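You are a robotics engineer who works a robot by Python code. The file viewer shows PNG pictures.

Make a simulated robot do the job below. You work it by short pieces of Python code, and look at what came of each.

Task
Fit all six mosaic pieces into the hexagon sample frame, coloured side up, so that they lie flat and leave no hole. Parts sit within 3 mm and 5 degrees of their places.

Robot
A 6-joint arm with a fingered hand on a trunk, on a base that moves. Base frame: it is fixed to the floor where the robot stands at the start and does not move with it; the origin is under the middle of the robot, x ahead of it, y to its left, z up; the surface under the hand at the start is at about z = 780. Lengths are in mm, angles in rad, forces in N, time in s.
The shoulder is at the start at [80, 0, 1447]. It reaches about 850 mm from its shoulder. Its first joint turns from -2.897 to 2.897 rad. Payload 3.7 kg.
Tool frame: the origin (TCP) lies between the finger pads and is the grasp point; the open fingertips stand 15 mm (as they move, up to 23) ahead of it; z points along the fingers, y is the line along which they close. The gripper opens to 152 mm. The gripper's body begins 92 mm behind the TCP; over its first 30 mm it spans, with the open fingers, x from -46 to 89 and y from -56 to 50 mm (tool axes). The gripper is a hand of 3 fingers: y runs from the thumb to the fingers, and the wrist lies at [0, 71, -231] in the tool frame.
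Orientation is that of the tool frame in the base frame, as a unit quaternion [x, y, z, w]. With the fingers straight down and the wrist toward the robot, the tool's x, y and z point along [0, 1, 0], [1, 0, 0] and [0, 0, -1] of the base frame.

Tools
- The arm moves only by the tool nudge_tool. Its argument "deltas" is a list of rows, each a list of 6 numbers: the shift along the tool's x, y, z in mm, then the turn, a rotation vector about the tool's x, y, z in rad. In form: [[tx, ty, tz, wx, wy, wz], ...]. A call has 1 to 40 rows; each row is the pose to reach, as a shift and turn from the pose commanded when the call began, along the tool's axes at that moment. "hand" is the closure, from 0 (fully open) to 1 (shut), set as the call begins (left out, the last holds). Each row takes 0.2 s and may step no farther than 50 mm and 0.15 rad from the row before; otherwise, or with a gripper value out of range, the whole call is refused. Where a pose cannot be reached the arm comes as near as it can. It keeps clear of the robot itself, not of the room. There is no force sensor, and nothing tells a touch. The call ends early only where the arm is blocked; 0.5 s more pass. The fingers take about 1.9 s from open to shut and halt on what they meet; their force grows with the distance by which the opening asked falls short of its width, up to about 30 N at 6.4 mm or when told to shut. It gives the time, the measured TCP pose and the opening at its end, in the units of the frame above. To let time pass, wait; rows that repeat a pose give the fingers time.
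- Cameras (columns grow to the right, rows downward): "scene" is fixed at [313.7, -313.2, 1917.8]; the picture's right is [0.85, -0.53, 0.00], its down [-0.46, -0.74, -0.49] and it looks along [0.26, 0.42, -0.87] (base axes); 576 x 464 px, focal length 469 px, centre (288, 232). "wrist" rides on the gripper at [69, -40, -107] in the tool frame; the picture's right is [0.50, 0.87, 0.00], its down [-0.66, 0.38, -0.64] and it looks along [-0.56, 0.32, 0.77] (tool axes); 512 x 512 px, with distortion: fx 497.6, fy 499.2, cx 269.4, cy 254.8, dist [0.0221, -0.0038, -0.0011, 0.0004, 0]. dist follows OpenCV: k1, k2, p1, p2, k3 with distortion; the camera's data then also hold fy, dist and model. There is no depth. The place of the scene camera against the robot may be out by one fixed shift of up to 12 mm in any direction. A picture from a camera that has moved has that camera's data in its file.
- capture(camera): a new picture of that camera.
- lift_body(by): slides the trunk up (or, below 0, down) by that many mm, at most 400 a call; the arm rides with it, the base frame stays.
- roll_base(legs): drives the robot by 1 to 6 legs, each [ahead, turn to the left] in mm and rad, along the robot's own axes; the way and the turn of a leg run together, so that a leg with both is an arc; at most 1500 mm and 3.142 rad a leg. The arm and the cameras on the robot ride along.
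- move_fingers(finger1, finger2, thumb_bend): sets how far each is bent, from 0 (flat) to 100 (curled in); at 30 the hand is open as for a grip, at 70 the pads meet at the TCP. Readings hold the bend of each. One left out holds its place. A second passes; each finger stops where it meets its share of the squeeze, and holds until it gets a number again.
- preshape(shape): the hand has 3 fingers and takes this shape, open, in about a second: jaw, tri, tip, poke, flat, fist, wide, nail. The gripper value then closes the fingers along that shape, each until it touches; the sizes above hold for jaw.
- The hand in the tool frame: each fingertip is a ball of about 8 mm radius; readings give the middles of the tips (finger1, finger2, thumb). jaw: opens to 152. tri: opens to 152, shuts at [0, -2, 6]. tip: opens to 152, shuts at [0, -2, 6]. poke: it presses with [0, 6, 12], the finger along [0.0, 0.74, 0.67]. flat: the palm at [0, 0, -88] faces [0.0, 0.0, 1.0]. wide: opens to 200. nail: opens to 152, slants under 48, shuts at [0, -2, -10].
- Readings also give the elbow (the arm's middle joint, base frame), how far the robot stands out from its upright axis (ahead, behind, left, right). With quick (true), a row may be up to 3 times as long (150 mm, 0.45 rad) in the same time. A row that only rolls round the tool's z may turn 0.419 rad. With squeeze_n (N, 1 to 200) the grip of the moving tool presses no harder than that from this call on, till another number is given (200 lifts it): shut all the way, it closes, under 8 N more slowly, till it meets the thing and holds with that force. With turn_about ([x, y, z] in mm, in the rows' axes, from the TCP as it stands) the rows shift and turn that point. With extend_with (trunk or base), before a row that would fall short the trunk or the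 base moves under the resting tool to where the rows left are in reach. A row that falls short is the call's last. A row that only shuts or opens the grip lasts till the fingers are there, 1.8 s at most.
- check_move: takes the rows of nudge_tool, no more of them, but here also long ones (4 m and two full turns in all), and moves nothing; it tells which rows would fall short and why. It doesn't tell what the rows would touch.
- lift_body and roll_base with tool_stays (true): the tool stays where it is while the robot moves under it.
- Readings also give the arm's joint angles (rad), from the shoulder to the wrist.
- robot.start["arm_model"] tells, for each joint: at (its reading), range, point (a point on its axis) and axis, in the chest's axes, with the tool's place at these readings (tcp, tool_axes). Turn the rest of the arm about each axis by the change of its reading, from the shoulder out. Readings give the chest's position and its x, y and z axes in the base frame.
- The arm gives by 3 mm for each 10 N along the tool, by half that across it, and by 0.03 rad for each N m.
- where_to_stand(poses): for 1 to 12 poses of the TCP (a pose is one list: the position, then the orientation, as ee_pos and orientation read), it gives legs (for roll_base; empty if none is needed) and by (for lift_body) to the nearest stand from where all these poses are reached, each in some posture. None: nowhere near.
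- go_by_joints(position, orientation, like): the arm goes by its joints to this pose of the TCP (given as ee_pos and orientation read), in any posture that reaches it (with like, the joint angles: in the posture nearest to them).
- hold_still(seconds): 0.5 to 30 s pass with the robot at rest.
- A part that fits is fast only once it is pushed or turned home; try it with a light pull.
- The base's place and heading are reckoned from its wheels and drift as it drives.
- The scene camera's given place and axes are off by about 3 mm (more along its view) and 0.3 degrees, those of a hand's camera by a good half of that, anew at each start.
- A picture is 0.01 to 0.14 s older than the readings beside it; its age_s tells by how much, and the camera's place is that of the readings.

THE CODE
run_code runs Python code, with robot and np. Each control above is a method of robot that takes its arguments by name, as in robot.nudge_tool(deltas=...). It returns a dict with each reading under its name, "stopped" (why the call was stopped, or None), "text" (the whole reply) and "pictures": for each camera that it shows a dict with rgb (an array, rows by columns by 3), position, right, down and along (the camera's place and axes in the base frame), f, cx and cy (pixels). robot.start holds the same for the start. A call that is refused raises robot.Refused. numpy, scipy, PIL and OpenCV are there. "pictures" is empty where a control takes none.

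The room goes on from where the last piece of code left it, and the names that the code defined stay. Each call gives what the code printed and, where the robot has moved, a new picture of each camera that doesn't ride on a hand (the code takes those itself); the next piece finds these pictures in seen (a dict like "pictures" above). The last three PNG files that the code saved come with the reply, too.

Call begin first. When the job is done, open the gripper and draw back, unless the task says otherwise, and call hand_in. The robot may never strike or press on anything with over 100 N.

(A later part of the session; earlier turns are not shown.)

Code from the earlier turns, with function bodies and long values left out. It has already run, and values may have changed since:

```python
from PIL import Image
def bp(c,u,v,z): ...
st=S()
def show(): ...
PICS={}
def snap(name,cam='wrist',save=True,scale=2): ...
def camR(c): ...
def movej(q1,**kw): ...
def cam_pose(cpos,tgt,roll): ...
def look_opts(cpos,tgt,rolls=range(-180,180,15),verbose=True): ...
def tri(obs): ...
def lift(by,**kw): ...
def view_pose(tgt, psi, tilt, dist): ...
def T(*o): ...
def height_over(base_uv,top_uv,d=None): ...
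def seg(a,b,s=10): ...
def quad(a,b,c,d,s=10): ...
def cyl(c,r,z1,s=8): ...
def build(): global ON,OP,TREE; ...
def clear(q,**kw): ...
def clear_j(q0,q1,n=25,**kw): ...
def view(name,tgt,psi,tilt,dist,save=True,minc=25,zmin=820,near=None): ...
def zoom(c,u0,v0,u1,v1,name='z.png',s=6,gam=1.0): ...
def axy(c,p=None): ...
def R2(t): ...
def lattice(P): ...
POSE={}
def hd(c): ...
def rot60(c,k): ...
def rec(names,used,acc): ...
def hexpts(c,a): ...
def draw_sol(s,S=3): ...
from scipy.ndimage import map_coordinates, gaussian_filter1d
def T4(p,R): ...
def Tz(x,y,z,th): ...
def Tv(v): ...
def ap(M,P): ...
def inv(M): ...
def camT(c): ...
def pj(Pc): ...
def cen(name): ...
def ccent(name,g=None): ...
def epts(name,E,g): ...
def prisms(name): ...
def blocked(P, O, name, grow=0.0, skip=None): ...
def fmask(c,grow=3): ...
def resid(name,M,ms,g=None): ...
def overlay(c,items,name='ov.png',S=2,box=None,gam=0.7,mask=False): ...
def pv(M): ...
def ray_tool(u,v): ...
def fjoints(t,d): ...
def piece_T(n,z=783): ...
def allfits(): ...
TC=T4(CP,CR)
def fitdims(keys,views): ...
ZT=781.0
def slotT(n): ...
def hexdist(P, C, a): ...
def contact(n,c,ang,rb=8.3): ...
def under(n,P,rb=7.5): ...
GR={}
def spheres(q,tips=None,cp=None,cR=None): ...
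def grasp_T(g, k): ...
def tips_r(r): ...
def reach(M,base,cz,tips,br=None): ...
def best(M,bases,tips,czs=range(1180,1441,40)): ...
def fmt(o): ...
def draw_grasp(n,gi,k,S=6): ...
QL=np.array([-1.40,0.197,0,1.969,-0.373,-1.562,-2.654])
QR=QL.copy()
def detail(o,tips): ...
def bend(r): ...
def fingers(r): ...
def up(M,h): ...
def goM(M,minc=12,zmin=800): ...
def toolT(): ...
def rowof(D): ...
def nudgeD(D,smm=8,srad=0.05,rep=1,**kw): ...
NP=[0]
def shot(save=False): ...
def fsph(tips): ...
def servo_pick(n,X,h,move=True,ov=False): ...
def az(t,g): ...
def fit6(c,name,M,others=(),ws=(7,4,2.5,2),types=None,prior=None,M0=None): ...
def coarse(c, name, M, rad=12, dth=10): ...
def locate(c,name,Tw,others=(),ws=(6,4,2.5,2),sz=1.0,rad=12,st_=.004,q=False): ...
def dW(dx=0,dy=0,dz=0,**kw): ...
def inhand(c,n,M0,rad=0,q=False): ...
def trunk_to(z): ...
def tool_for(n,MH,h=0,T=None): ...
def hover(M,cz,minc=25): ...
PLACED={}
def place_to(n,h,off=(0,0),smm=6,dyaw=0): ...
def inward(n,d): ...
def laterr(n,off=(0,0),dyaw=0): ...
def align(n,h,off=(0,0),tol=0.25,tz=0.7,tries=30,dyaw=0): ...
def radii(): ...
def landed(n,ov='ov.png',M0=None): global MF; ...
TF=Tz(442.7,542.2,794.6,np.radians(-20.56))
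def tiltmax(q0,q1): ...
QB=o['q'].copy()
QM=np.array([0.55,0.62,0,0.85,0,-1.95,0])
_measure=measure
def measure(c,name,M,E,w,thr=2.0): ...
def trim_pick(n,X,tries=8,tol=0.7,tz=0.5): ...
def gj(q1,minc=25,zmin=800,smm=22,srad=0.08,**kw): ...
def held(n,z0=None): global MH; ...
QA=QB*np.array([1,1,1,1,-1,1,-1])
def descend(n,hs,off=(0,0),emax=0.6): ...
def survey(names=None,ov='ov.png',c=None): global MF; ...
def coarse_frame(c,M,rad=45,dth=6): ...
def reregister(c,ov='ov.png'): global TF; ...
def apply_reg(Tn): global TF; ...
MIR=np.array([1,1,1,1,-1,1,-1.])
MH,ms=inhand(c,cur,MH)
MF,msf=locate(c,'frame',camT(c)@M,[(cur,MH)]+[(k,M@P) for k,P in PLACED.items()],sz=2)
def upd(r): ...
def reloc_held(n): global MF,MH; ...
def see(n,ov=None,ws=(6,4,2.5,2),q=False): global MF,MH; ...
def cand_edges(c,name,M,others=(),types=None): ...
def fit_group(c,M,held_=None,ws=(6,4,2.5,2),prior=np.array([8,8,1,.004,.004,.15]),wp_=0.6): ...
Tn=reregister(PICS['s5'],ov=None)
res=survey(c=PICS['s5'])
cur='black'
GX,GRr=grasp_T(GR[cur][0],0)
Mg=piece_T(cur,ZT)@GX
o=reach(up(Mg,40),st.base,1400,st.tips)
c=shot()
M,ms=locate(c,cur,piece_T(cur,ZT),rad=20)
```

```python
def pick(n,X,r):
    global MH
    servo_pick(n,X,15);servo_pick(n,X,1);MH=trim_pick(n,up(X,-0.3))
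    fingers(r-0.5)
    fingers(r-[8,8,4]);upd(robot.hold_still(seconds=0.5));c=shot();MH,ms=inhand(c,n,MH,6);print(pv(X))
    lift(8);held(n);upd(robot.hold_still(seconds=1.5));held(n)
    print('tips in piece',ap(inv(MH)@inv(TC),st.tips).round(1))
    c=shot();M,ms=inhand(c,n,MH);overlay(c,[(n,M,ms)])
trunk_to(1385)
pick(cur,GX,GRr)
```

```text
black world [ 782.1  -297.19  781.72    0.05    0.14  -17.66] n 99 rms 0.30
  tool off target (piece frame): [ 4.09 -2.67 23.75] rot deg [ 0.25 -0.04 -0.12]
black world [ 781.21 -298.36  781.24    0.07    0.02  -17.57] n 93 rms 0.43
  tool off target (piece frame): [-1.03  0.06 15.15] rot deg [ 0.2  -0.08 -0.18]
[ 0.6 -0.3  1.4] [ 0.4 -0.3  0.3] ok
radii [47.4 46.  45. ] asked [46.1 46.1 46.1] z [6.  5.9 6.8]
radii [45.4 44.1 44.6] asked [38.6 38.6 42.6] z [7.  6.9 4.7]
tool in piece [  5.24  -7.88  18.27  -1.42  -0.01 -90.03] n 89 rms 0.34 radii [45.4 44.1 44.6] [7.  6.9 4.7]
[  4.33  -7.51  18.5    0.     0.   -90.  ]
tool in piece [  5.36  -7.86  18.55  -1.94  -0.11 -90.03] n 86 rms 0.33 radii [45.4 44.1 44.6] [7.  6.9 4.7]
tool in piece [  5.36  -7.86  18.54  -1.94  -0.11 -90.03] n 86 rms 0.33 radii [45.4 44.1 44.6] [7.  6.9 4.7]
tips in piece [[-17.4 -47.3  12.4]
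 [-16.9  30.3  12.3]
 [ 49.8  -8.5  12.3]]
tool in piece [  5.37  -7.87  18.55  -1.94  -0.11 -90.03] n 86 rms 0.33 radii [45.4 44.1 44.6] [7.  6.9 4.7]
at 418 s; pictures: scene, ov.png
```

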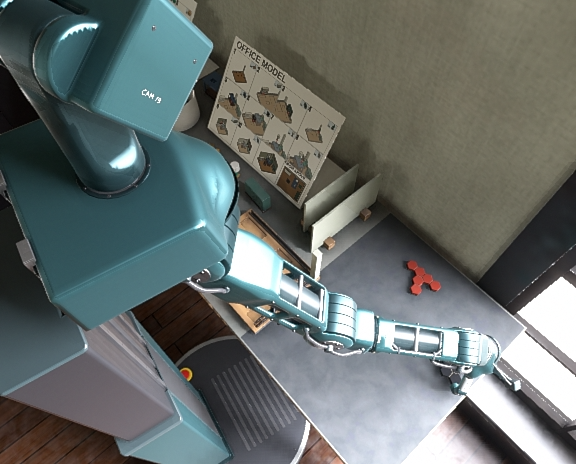

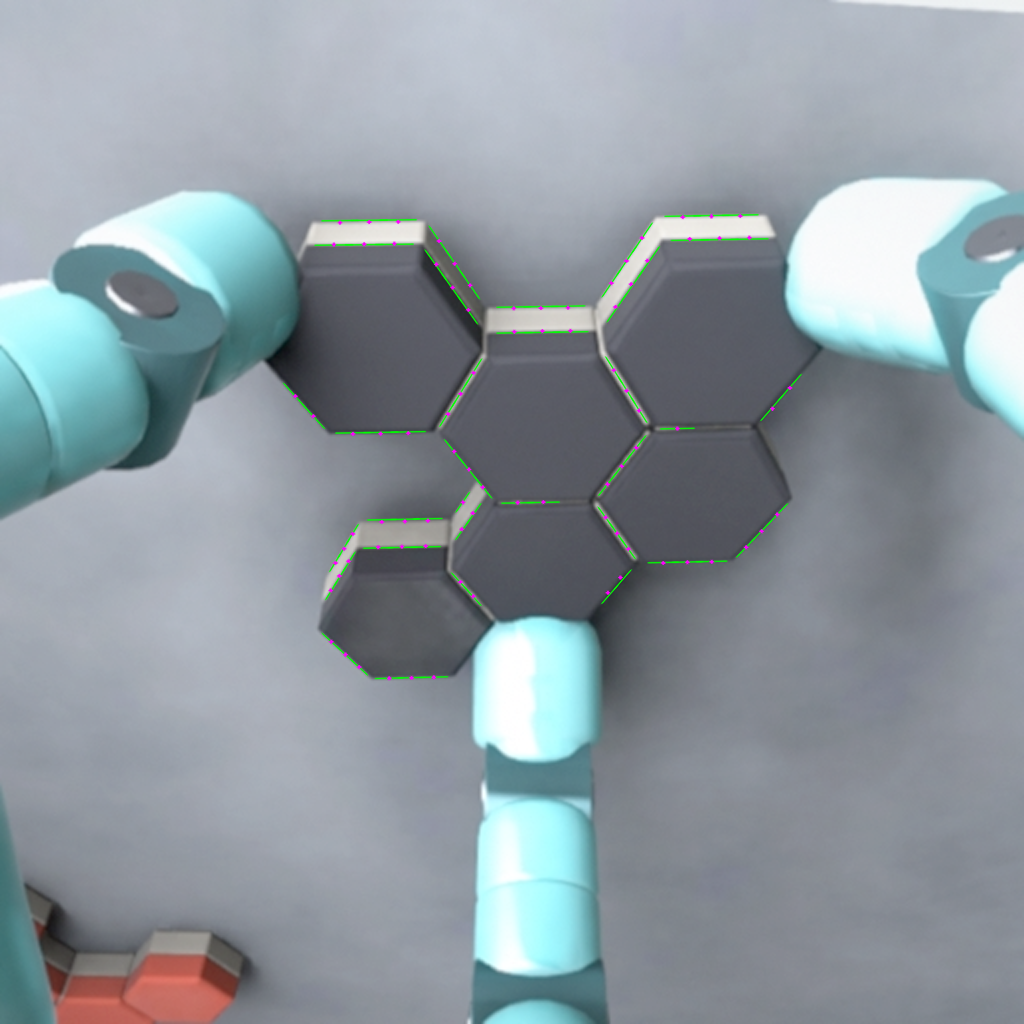

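```python
def held(n,rad=0):
    global MH
    c=shot();old=inv(MH)@inv(TC);M,ms=inhand(c,n,MH,rad);new=inv(M)@inv(TC)
    if len(ms[0])<15 or np.linalg.norm(new[:3,3]-old[:3,3])>2.5 or np.sqrt(np.mean(resid(n,M,ms)**2))>0.6:
        overlay(c,[(n,M,ms)]);raise Exception('grip changed')
    MH=M
trunk_to(1470)
gj(QB,15);held(cur);gj(QM);held(cur);gj(QA);gj(QR);held(cur);gj(QL,45);held(cur)
Mt=tool_for(cur,MH);hover(up(Mt,40),1290)
see(cur,'ov0.png',ws=(9,6,4,2.5,2))
```

```text
clear 107.2 cam backwall zmin 864.0
tool in piece [  5.51  -8.01  18.88  -2.11  -0.29 -90.03] n 80 rms 0.24 radii [45.4 44.1 44.6] [7.  6.9 4.7]
clear 107.8 cam backwall zmin 876.2
tool in piece [  5.39  -7.94  18.88  -1.55  -0.31 -90.25] n 57 rms 0.47 radii [45.4 44.1 42.2] [7.  6.9 5.5]
clear 158.0 fore backwall zmin 876.2
clear 192.5 finger backwall zmin 884.6
tool in piece [  5.63  -7.7   18.59  -2.48  -0.44 -89.92] n 85 rms 0.26 radii [45.4 44.1 42.2] [7.  6.9 5.5]
clear 88.9 tip post zmin 1014.7
tool in piece [  5.87  -8.16  19.44  -2.56  -0.2  -90.04] n 66 rms 0.27 radii [45.4 44.1 42.2] [7.  6.9 5.5]
rp  133 m 0.55 el 1.21 cl 139 cz 1290 base [279.6, -3.7, -0.01] upper:white 172 fore:white 178 wrist:gchair 169 palm:gchair 155 cam:chair 139 finger:gchair 118 tip:chair 123
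clear 166.6 tip chair zmin 1009.7
err [ 3.51  1.11 39.69] tilt,yaw [ 0.42  0.07 -0.24] | n 75 [(19, 0.23), (11, 0.2), (9, 0.6)] frame [442.79 536.12 794.08 -21.06] hand [  6.05  -8.23  19.88  -2.59  -0.39 -89.94]
at 448 s; pictures: scene, ov0.png
```

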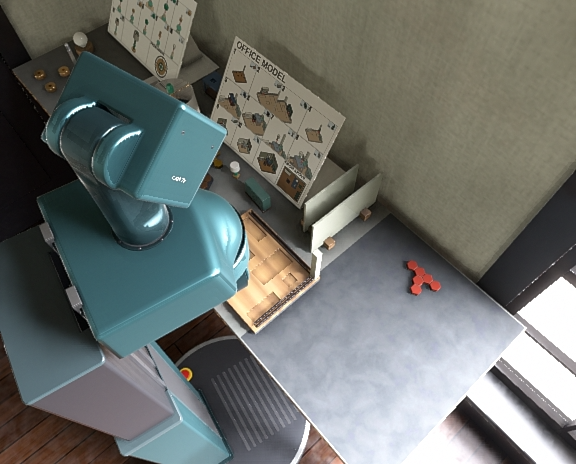

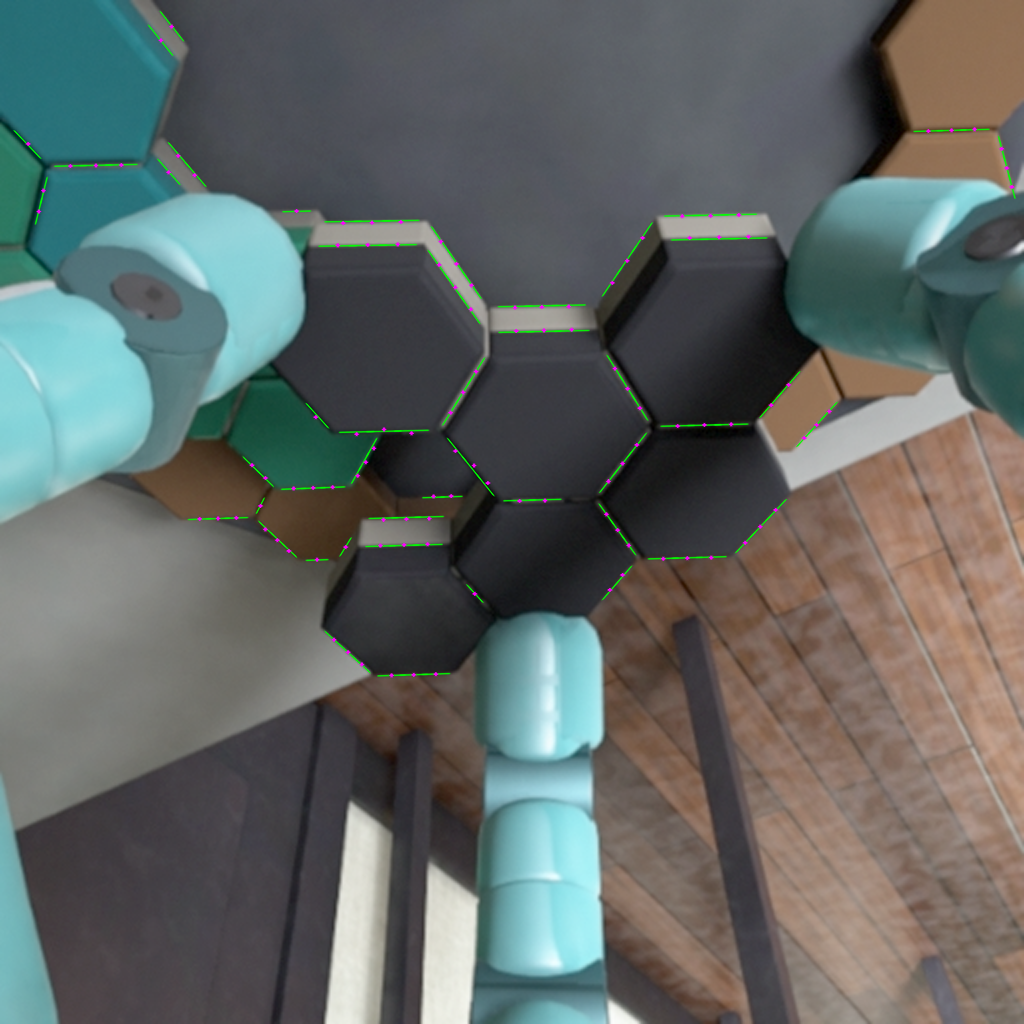

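```python
off=(0.15,0.1)
if align(cur,17,off,tol=0.3,tries=20):
    ok=descend(cur,[12,7.8],off,emax=0.7)
see(cur,'ov.png');print(laterr(cur,off))
```

```text
3.43/39.0/0.6  0.66/14.7/0.4  1.55/17.7/0.3  1.00/16.1/0.3  0.40/16.3/0.3  0.34/16.4/0.2  1.26/16.8/0.4  0.81/17.6/0.2  0.52/16.6/0.2  0.46/16.6/0.2  0.98/17.0/0.4  0.85/16.4/0.3  0.73/16.7/0.1  0.11/16.2/0.1  aligned
err [-0.16  0.5  12.2 ] tilt,yaw [ 0.06 -0.31 -0.08] | n 73 [(26, 0.25), (6, 0.33), (18, 0.32)] frame [443.52 536.21 795.17 -21.07] hand [  6.19  -8.33  20.4   -2.23  -0.8  -89.88]
err [-0.27  0.25  8.33] tilt,yaw [-0.07 -0.27  0.1 ] | n 68 [(31, 0.27), (5, 0.5), (23, 0.33)] frame [443.17 536.01 795.52 -21.1 ] hand [  6.27  -8.31  20.31  -2.43  -0.66 -89.98]
err [-0.26  0.28  8.37] tilt,yaw [-0.14 -0.27  0.05] | n 69 [(31, 0.27), (5, 0.5), (23, 0.33)] frame [443.17 536.02 795.5  -21.08] hand [  6.26  -8.29  20.26  -2.48  -0.68 -89.94]
(np.float64(0.4672076707506469), np.float64(8.207651996927773), np.float64(8.562431042134476))
at 458 s; pictures: scene, ov.png
```

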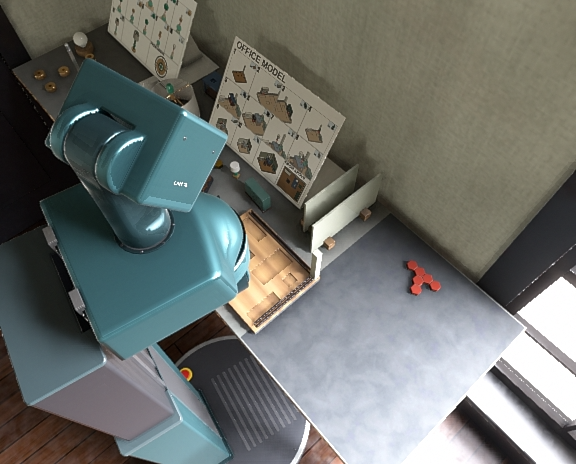

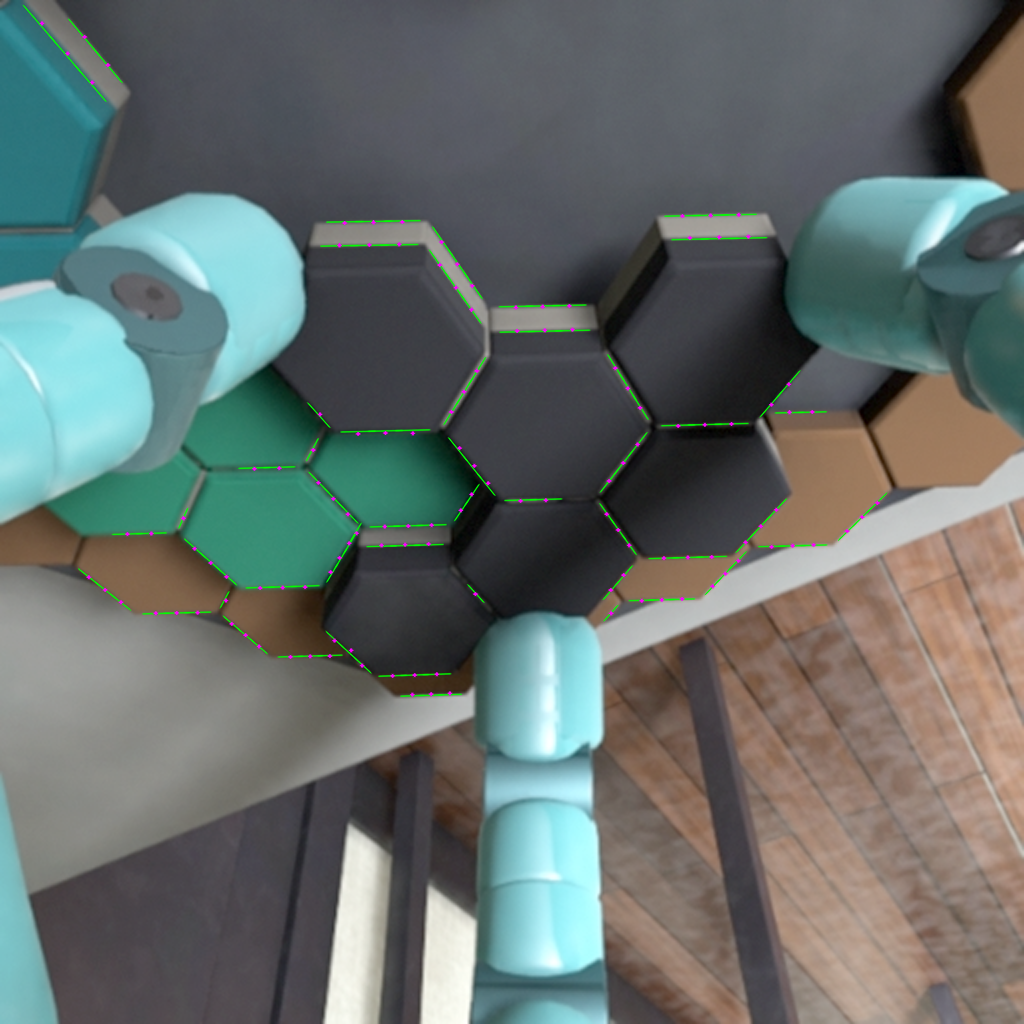

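```python
off=(0.1,0.0)
if align(cur,8,off,tol=0.28,tries=20):
    ok=descend(cur,[3.3],off)
see(cur,'ov.png');print(laterr(cur),'tips in frame',ap(inv(MF)@inv(TC),st.tips).round(1))
```

```text
0.47/8.2/0.3  0.57/7.9/0.3  0.83/7.4/0.1  0.66/7.4/0.4  0.57/7.7/0.2  0.52/8.7/0.5  0.52/7.7/0.4  0.46/8.7/0.1  0.57/8.0/0.0  0.56/8.1/0.1  0.50/7.0/0.4  0.20/7.5/0.6  aligned
err [0.68 0.59 4.08] tilt,yaw [-0.36  0.55 -0.2 ] | n 72 [(40, 0.34), (6, 0.59), (25, 0.45)] frame [445.03 536.39 795.11 -20.95] hand [  6.25  -8.16  19.99  -2.9   -0.61 -89.8 ]
err [0.79 0.57 4.19] tilt,yaw [-0.38  0.59 -0.2 ] | n 72 [(39, 0.33), (6, 0.6), (25, 0.46)] frame [444.95 536.45 794.99 -20.96] hand [  6.24  -8.15  19.97  -2.9   -0.6  -89.79]
(np.float64(1.0991282174425783), np.float64(3.825689657811805), np.float64(4.463789978281396)) tips in frame [[-14.1 -60.2  19.1]
 [-81.1 -21.   17.6]
 [-15.9  15.6  16.9]]
at 464 s; pictures: scene, ov.png
```

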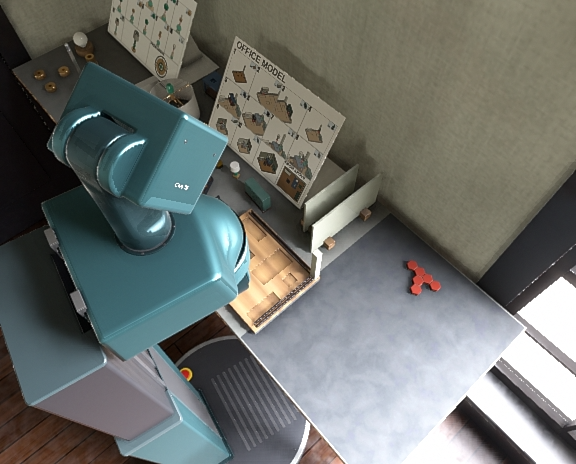

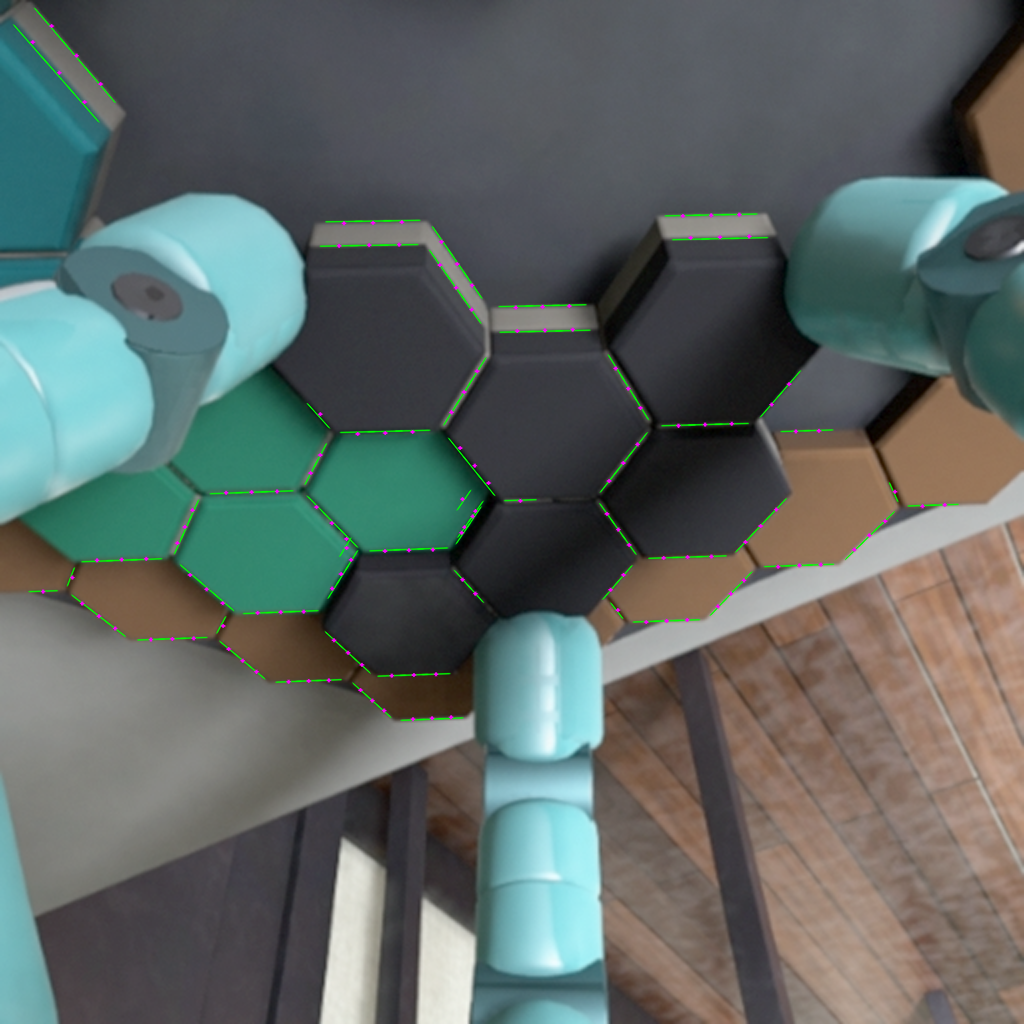

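```python
lift(-1.6);see(cur)
def tweak(n,off=(0,0),tol=0.3,tries=8,gain=0.5):
    for i in range(tries):
        e,z0,z1=laterr(n,off);print('%.2f/%.1f/%.1f'%(e,z0,z1-z0),end='  ')
        if e<tol: print('ok');return True
        h=(inv(MF)@MH)[2,3];goal=Tz(off[0],off[1],h,0)@slotT(n)
        v=rowof(inv(MH)@MF@goal)*gain
        nudgeD(TC@MH@Tv(v)@inv(MH)@inv(TC));see(n,q=True)
    print('not ok');return False
if (inv(MF)@MH)[2,3]<3.4: tweak(cur,(0,0))
see(cur,'ov.png');print('tips in frame',ap(inv(MF)@inv(TC),st.tips).round(1))
```

```text
err [0.72 0.9  3.06] tilt,yaw [-0.57  0.81  0.13] | n 70 [(38, 0.33), (6, 0.39), (23, 0.43)] frame [443.32 535.92 794.94 -21.14] hand [  6.09  -8.05  19.49  -3.2   -0.3  -90.03]
1.22/2.6/0.9  1.54/2.3/1.2  1.34/2.1/0.9  0.87/1.9/1.0  0.57/2.8/0.1  0.93/1.9/0.3  0.64/1.8/0.2  0.43/2.0/0.1  not ok
err [ 0.   -0.19  1.98] tilt,yaw [ 0.16 -0.42  0.04] | n 68 [(38, 0.32), (29, 0.63)] frame [444.22 536.5  795.75 -20.74] hand [  6.29  -8.14  20.03  -3.17  -0.55 -89.88]
tips in frame [[-14.5 -60.8  16.3]
 [-81.6 -21.8  16.3]
 [-16.5  14.9  14. ]]
at 470 s; pictures: scene, ov.png
```

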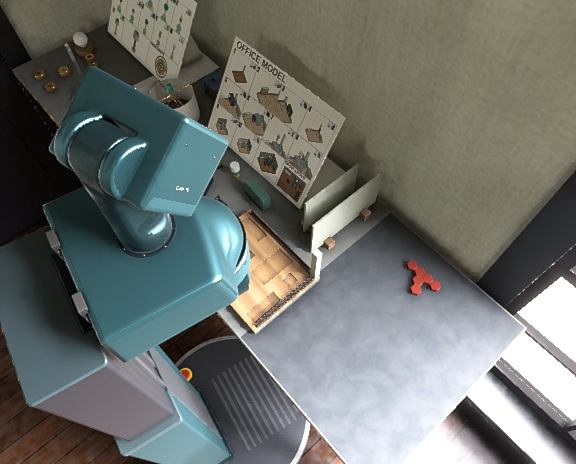

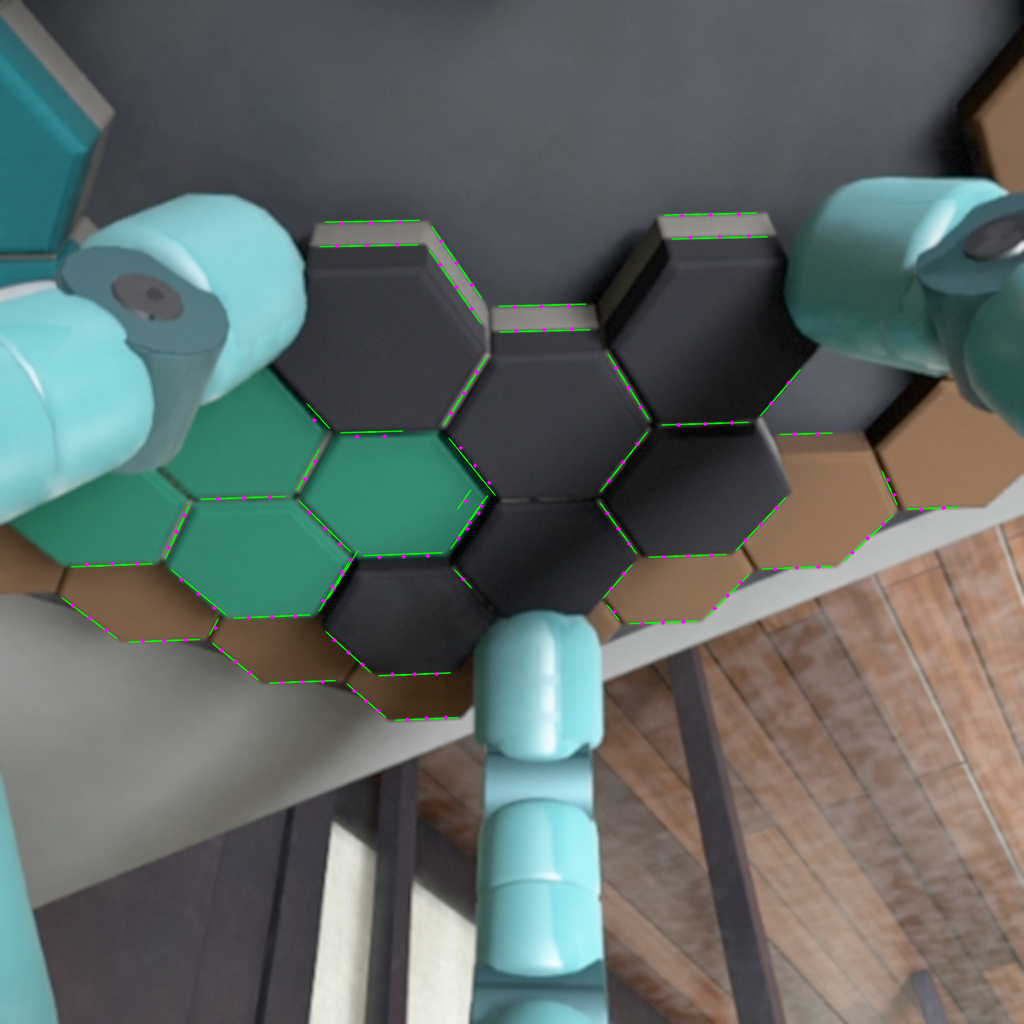

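```python
fingers(radii()+6);upd(robot.hold_still(seconds=0.5));print(radii())
PLACED[cur]=slotT(cur)
lift(40);fingers([75,75,75]);lift(70)
view('s6',TF[:3,3]+[0,0,8],195,15,280,save=False,near=st.q)
res=survey(c=PICS['s6'])
```

```text
radii [53.1 50.7 49.5] asked [51.4 50.1 48.2] z [5.8 5.4 6.3]
[53.099 50.694 48.7  ]
radii [75.8 73.8 73.9] asked [75 75 75] z [6.3 6.  6.9]
s6 [-1.54  0.73  0.    0.94 -0.85 -1.57 -2.01] [493. 489. 933.]
clear 89.9 tip chair zmin 897.8
frame world [445.39 535.16 794.4   -0.28  -0.37 -21.11] n 190 rms 0.40
cyan   free [ 0.2   0.58 -0.61] [0.55 0.81 0.17] rms 0.36 | flat [0.29 0.29] yaw 0.5 n 63 rms 0.44
blue   free [0.16 0.23 1.17] [-2.11  0.38  0.45] rms 0.27 | flat [-0.24  0.72] yaw 0.02 n 55 rms 0.43
green  free [ 0.84 -0.1   1.13] [-0.27 -0.3  -0.22] rms 0.13 | flat [0.11 0.39] yaw -0.39 n 45 rms 0.24
black  free [1.82 0.01 2.46] [0.17 1.13 0.89] rms 0.44 | flat [0.18 0.14] yaw 0.55 n 85 rms 0.53
at 478 s; pictures: scene, ov.png
```

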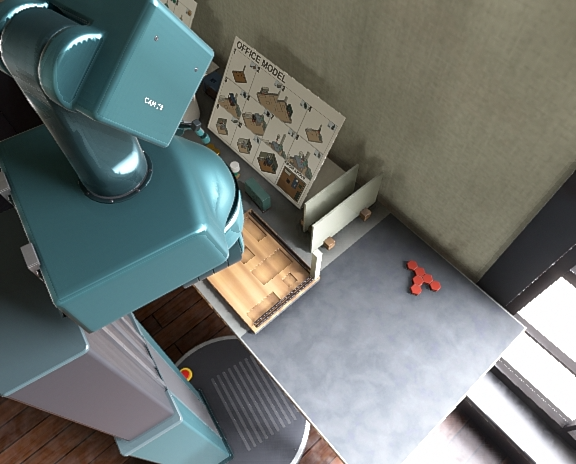

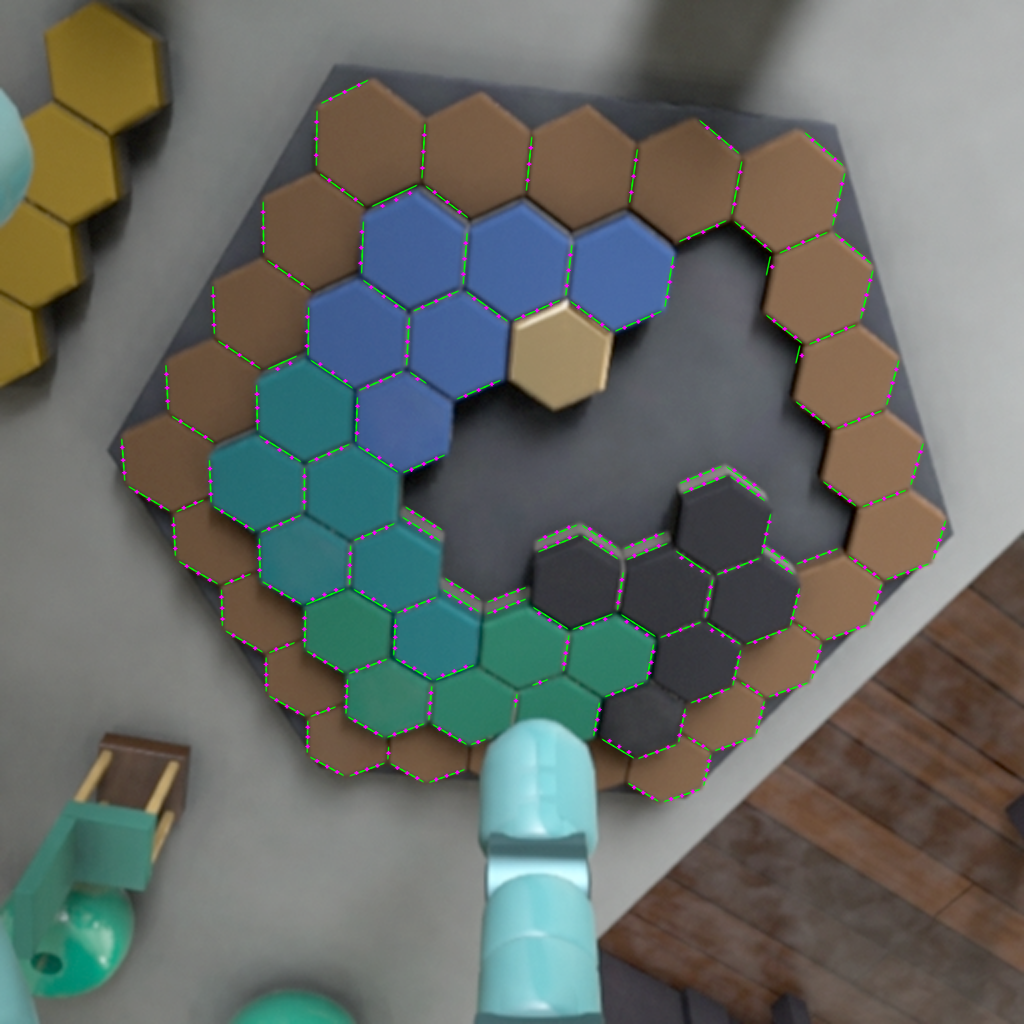

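```python
PLACED.update(res)
trunk_to(1470);gj(QL);gj(QR,45)
cur='red';GX,GRr=grasp_T(GR[cur][0],2)
fingers(GRr+4);upd(robot.hold_still(seconds=0.8))
Mg=piece_T(cur,ZT)@GX
o=reach(up(Mg,45),st.base,1355,st.tips);print(fmt(o),o['q'],detail(o,st.tips))
o0=reach(Mg,st.base,1330,st.tips);print(fmt(o0),detail(o0,st.tips))
print('wall foot from pictures',bp(PICS['w2'],183/2,337/2,781).round(),bp(PICS['w2'],690/2,695/2,781).round(),'wall shadow',bp(PICS['w2'],640/2,690/2,781).round())
gj(o['q'],10);trunk_to(1355);show()
c=shot();M,ms=locate(c,cur,piece_T(cur,ZT),rad=20);overlay(c,[(cur,M,ms)]);print(POSE[cur])
```

```text
clear 151.9 tip minilamp zmin 981.4
clear 72.2 tip post zmin 1014.6
radii [53.8 39.3 55. ] asked [50.6 24.6 50.6] z [7.2 7.3 6.9]
rp  108 m 0.60 el 0.79 cl  21 cz 1355 base [279.6, -3.7, -0.01] [ 0.024  0.729  0.     0.788 -0.694 -1.409 -1.682] upper:post 112 fore:backwall 21 wrist:backwall 25 palm:backwall 23 cam:backwall 96 finger:backwall 14 tip:backwall 35
rp  108 m 0.62 el 0.65 cl  21 cz 1330 base [279.6, -3.7, -0.01] upper:post 96 fore:backwall 21 wrist:backwall 25 palm:backwall 23 cam:backwall 96 finger:backwall 13 tip:backwall 35
wall foot from pictures [ 993. -160.  781.] [939. 128. 781.] wall shadow [957. 110. 781.]
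clear 13.1 finger backwall zmin 944.0
t 495.8 p [884.1 -96.3 846.6] psi 98.7 z [-0.     0.002 -1.   ] q [ 0.026  0.73   0.     0.784 -0.693 -1.403 -1.681] chest [ 280.4   -6.9 1356.9] base [279.6   -3.7   -0.01] w 75.9 bend [47.0, 61.0, 47.0]
red world [867.93 -83.77 780.58   0.07   0.12 -21.24] n 69 rms 0.19
[870.505 -83.138  -0.369]
at 496 s; pictures: scene, ov.png
```

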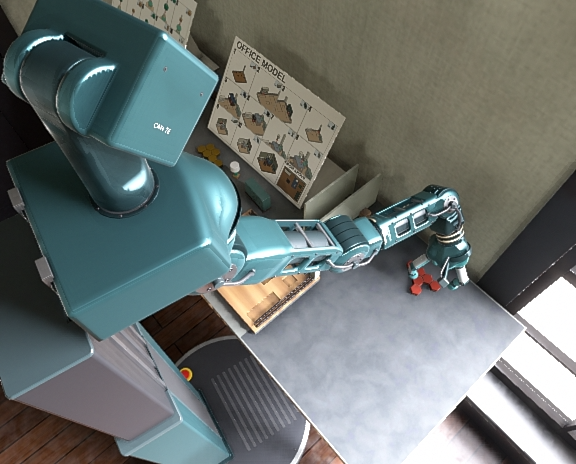

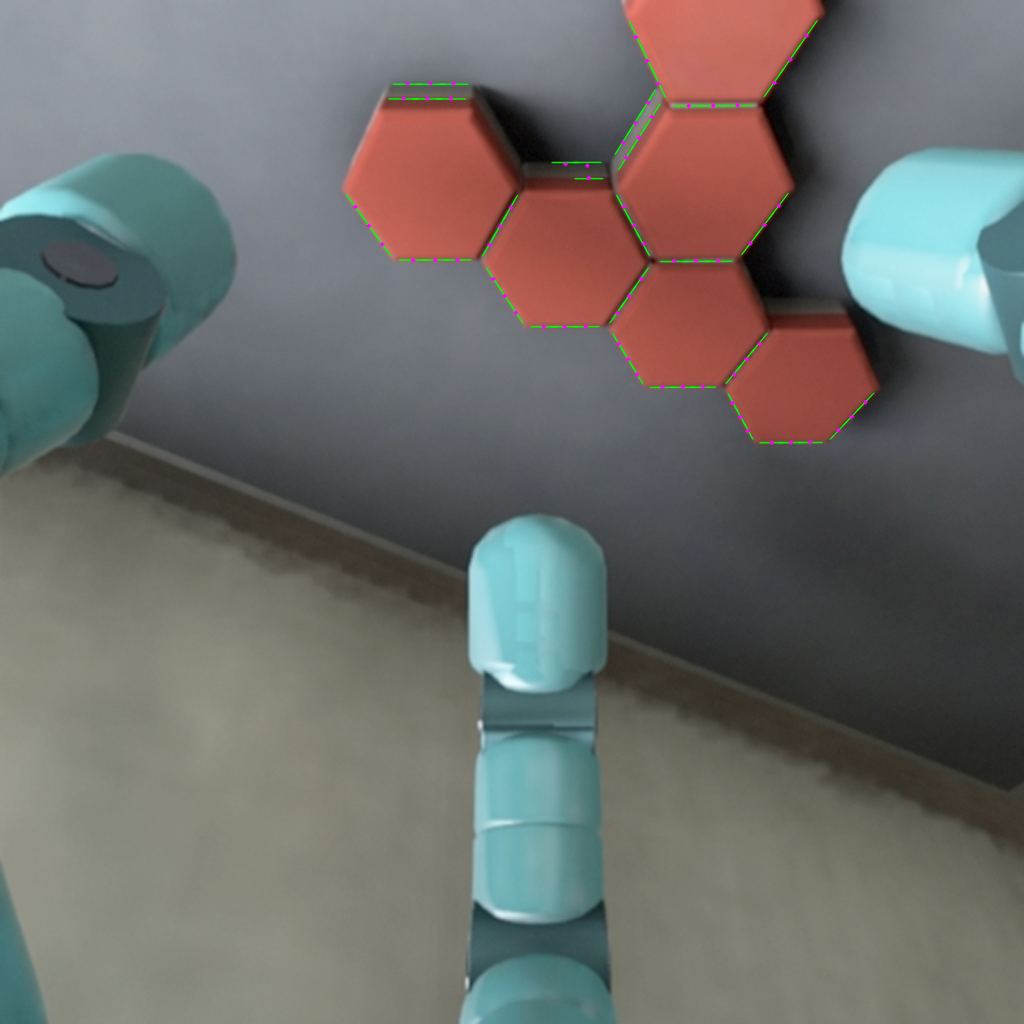

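```python
trunk_to(1332)
pick(cur,GX,GRr)
```

```text
red world [867.58 -84.3  780.46   0.05   0.2  -21.21] n 74 rms 0.26
  tool off target (piece frame): [ 4.66 -0.89 22.11] rot deg [ 0.23  0.08 -0.06]
red world [868.57 -83.93 781.27  -0.04   0.08 -21.23] n 76 rms 0.27
  tool off target (piece frame): [ 0.29  0.16 14.63] rot deg [ 0.26  0.11 -0.01]
[0.3 0.2 0.8] [0.4 0.3 0.9] [ 0.2  0.4 -0.5] [-0.8 -0.3  0.9] [-0.   0.4 -0.1] ok
radii [46.4 22.  46.5] asked [46.1 20.1 46.1] z [5.7 7.  6.8]
radii [44.2 20.  44. ] asked [38.6 12.6 42.6] z [7.6 8.9 6.6]
tool in piece [  14.27   -5.29   18.52    0.06    0.15 -150.32] n 68 rms 0.33 radii [44.2 20.  43.4] [7.6 8.9 7.5]
[  15.17   -3.75   18.5     0.      0.   -150.  ]
tool in piece [  14.91   -6.07   19.14    0.07    1.62 -150.9 ] n 81 rms 0.34 radii [44.8 20.8 41.7] [6.6 9.8 6.9]
tool in piece [  14.93   -6.09   19.15    0.09    1.64 -150.94] n 81 rms 0.33 radii [44.8 20.8 41.7] [6.6 9.8 6.9]
tips in piece [[-29.9  -6.2  12.5]
 [ 26.6  11.4   9.9]
 [ 35.1 -42.4  11.2]]
tool in piece [  14.93   -6.09   19.14    0.09    1.65 -150.94] n 81 rms 0.34 radii [44.8 20.8 41.7] [6.6 9.8 6.9]
at 505 s; pictures: scene, ov.png
```

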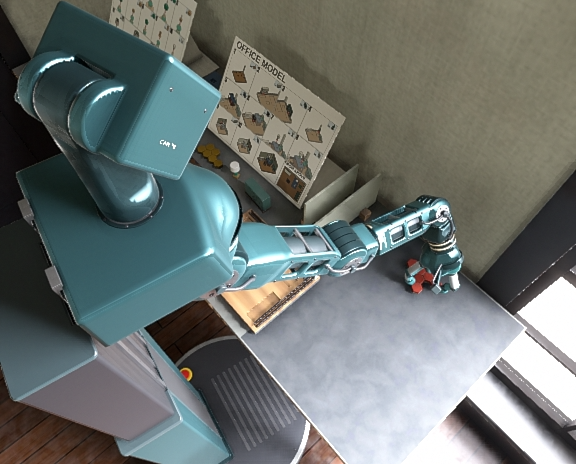

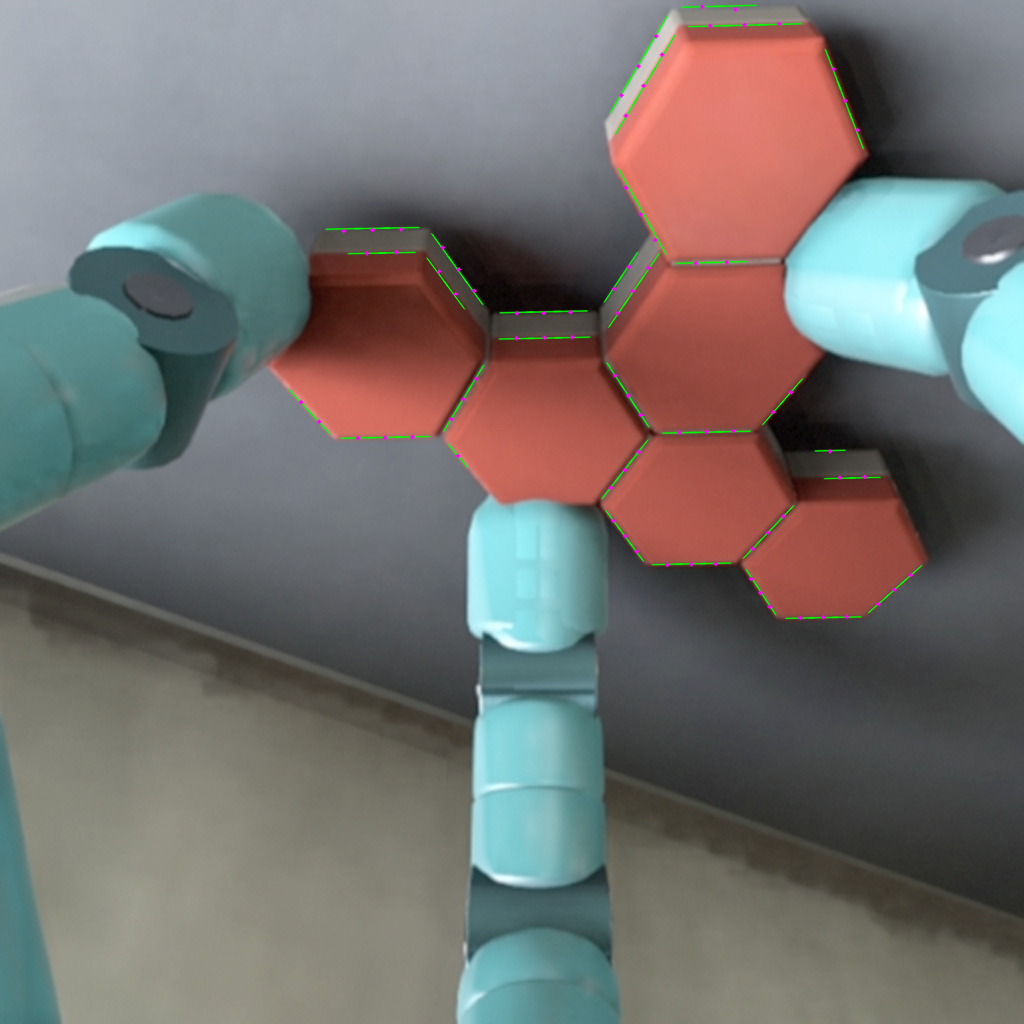

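```python
trunk_to(1470);held(cur)
gj(QA,10);held(cur);gj(QM);held(cur);gj(QB);gj(QR*MIR);held(cur);gj(QL*MIR,45);held(cur)
Mt=tool_for(cur,MH);print(fmt(best(Mt,[st.base],st.tips,range(1260,1441,20))))
hover(up(Mt,40),1390)
see(cur,'ov0.png',ws=(9,6,4,2.5,2));print('tips in piece',ap(inv(MH)@inv(TC),st.tips).round(1))
```

```text
tool in piece [  14.91   -6.16   19.21    0.43    1.85 -151.11] n 80 rms 0.27 radii [44.8 20.8 41.7] [6.6 9.8 6.9]
clear 19.2 finger backwall zmin 881.8
tool in piece [  14.55   -6.93   20.17    0.37    1.49 -151.38] n 63 rms 0.24 radii [44.8 20.8 42.5] [6.6 9.8 5.9]
clear 160.9 fore backwall zmin 876.2
tool in piece [  14.98   -6.89   19.75    0.32    1.9  -151.16] n 58 rms 0.30 radii [44.8 20.8 42.5] [6.6 9.8 5.9]
clear 107.6 cam backwall zmin 874.4
clear 105.7 cam backwall zmin 882.7
tool in piece [  15.29   -6.87   19.69    0.18    2.16 -151.3 ] n 85 rms 0.23 radii [44.8 20.8 42.5] [6.6 9.8 5.9]
clear 86.2 cam backwall zmin 1010.8
tool in piece [  15.22   -7.53   20.11    0.16    2.67 -151.37] n 50 rms 0.49 radii [44.8 20.8 41.4] [6.6 9.8 6.4]
rp -107 m 0.56 el 0.93 cl 111 cz 1360 base [279.6, -3.7, -0.01]
rp -107 m 0.53 el 0.98 cl 136 cz 1390 base [279.6, -3.7, -0.01] upper:post 235 fore:chair 203 wrist:chair 152 palm:chair 136 cam:gchair 158 finger:chair 99 tip:white 103
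clear 131.5 tip chair zmin 917.9
err [ 1.45  0.   41.85] tilt,yaw [-0.03  0.13 -0.11] | n 53 [(12, 0.47), (13, 0.34)] frame [444.94 533.81 795.14 -21.12] hand [  15.24   -7.19   19.76    0.4     2.79 -151.26]
tips in piece [[-29.5  -6.9  12.8]
 [ 27.1  10.5  10.9]
 [ 35.5 -43.   11.7]]
at 534 s; pictures: scene, ov0.png
```

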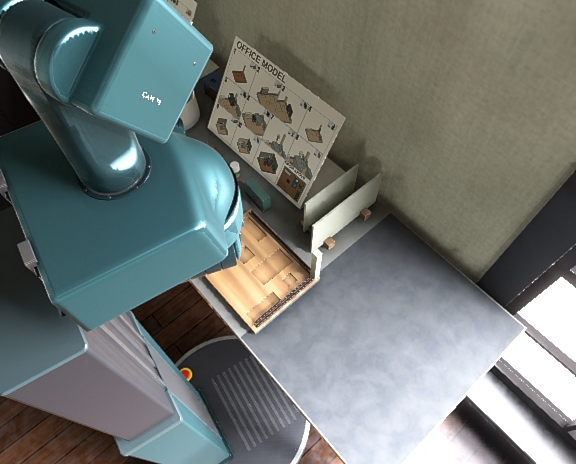

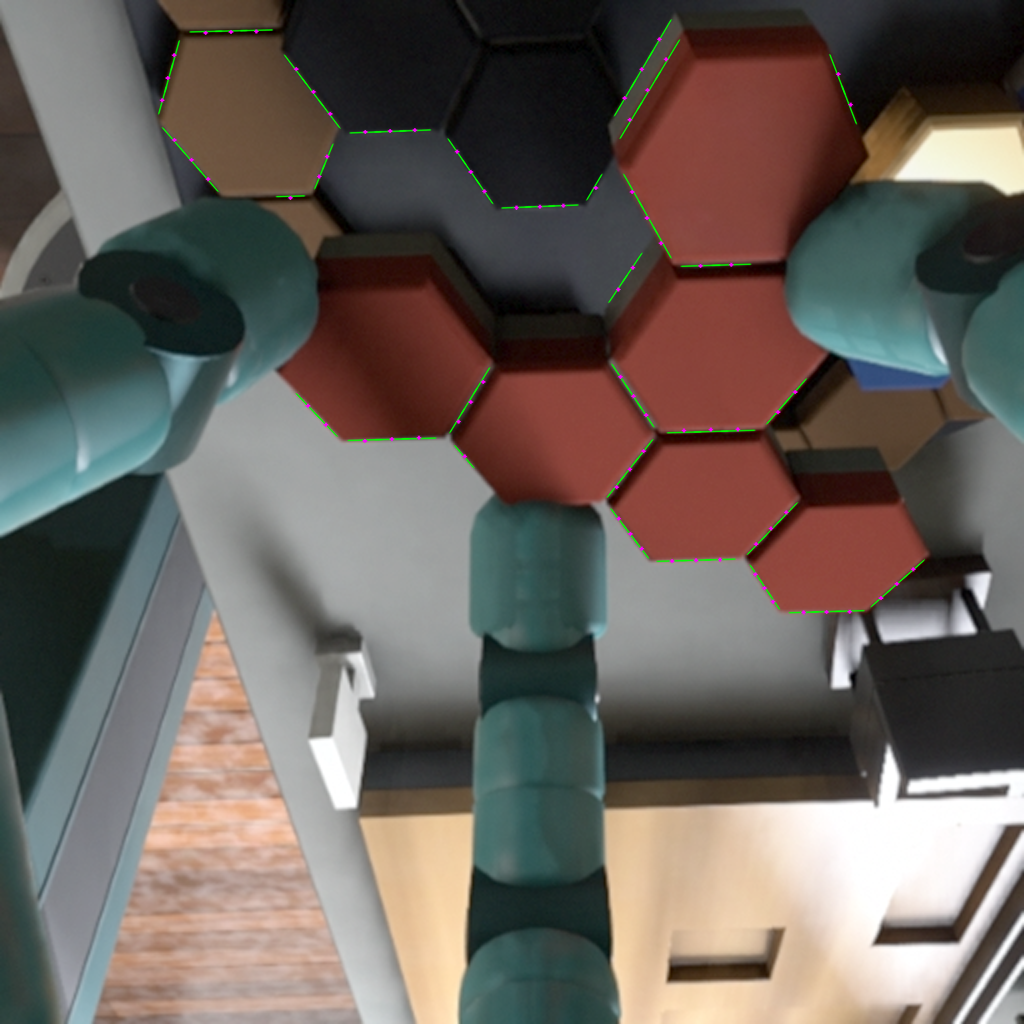

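```python
off=(0,0)
align(cur,17.5,off,tol=0.3,tries=20);see(cur,'ov.png')
```

```text
3.35/41.7/0.2  1.73/16.4/0.8  0.66/17.2/0.7  2.22/15.5/0.9  2.91/19.8/0.7  0.68/16.6/0.5  1.05/16.9/0.3  1.10/17.9/0.7  0.36/16.9/0.5  0.12/16.8/0.2  aligned
err [ 0.1  -0.07 17.06] tilt,yaw [ 0.34  0.23 -0.2 ] | n 48 [(18, 0.33), (12, 0.55)] frame [444.63 532.95 795.37 -21.16] hand [  15.31   -7.35   19.68   -0.16    2.84 -151.18]
at 540 s; pictures: scene, ov.png
```

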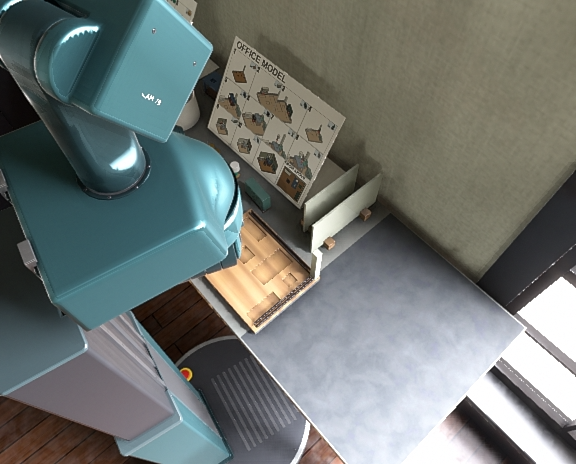

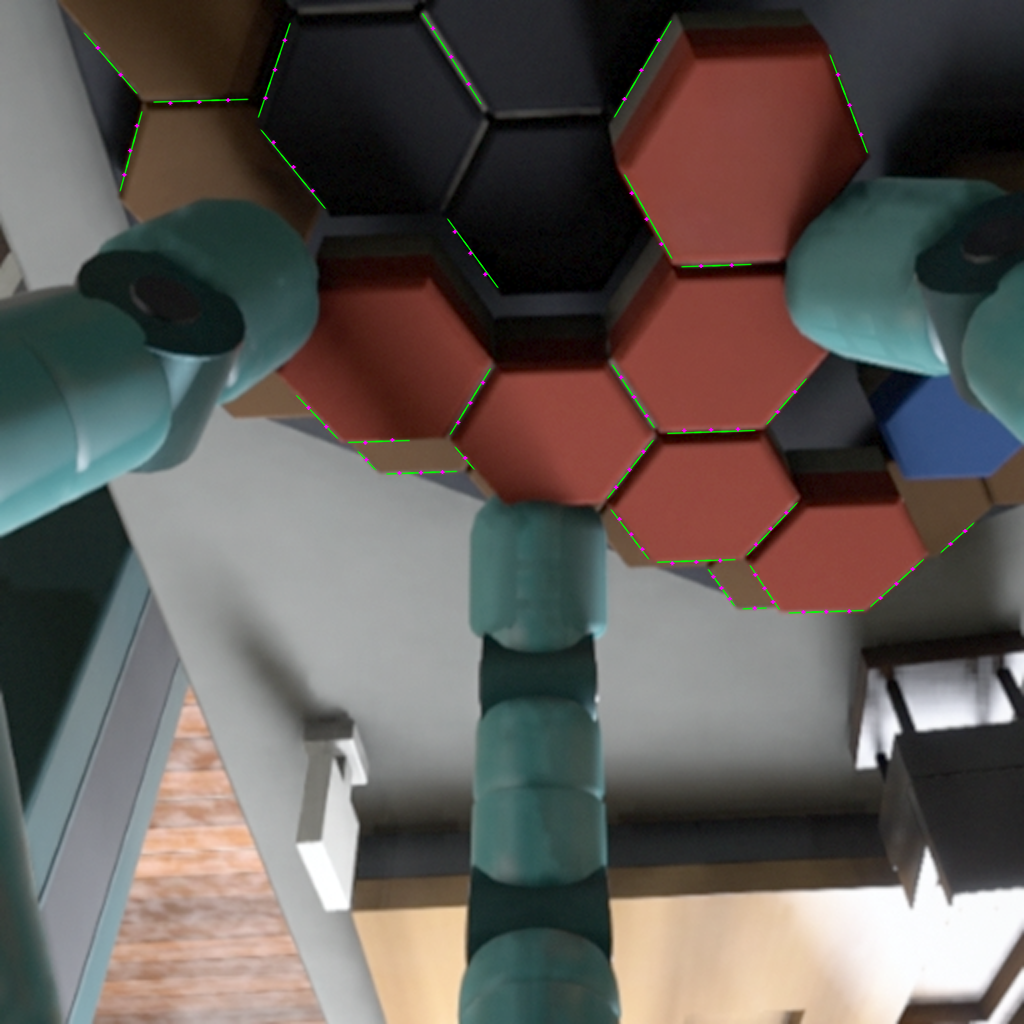

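```python
c=PICS['p%d'%NP[0]];W=camT(c)@MF;TFA=TF.copy();TF=Tz(W[0,3],W[1,3],W[2,3],np.arctan2(W[1,0],W[0,0]))
THR=[1.0]
def measure(c,name,M,E,w,thr=None):
    E2,Q,N,W=_measure(c,name,M,E,w,THR[0])
    if not E2: return E2,Q,N,W
    a=Q+N*2.5;L=map_coordinates(c['fl'].mean(2),[a[:,1],a[:,0]],order=1,mode='nearest')
    b=Q-N*2.5;Li=map_coordinates(c['fl'].mean(2),[b[:,1],b[:,0]],order=1,mode='nearest')
    keep=np.array([not((e[2]=='mid' and l<38) or (e[2] in('bot','rb') and li<25)) for e,l,li in zip(E2,L,Li)])
    return [e for e,k in zip(E2,keep) if k],Q[keep],N[keep],W[keep]
see(cur);see(cur)
align(cur,17,off,tol=0.3,tries=20);see(cur,'ov.png')
```

```text
err [-0.09  0.02 16.67] tilt,yaw [ 0.16 -0.17 -0.02] | n 49 [(19, 0.32), (29, 0.62)] frame [444.93 532.88 796.14 -21.33] hand [  15.31   -7.33   19.7    -0.1     2.82 -151.17]
err [-0.1   0.04 16.7 ] tilt,yaw [ 0.12 -0.16 -0.04] | n 49 [(19, 0.35), (30, 0.63)] frame [444.92 532.88 796.14 -21.33] hand [  15.31   -7.31   19.7    -0.11    2.82 -151.17]
0.10/16.5/0.3  aligned
err [-0.1   0.03 16.69] tilt,yaw [ 0.1  -0.2  -0.01] | n 49 [(19, 0.35), (29, 0.62)] frame [444.94 532.86 796.14 -21.34] hand [  15.31   -7.33   19.7    -0.14    2.81 -151.18]
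at 540 s; pictures: ov.png
```

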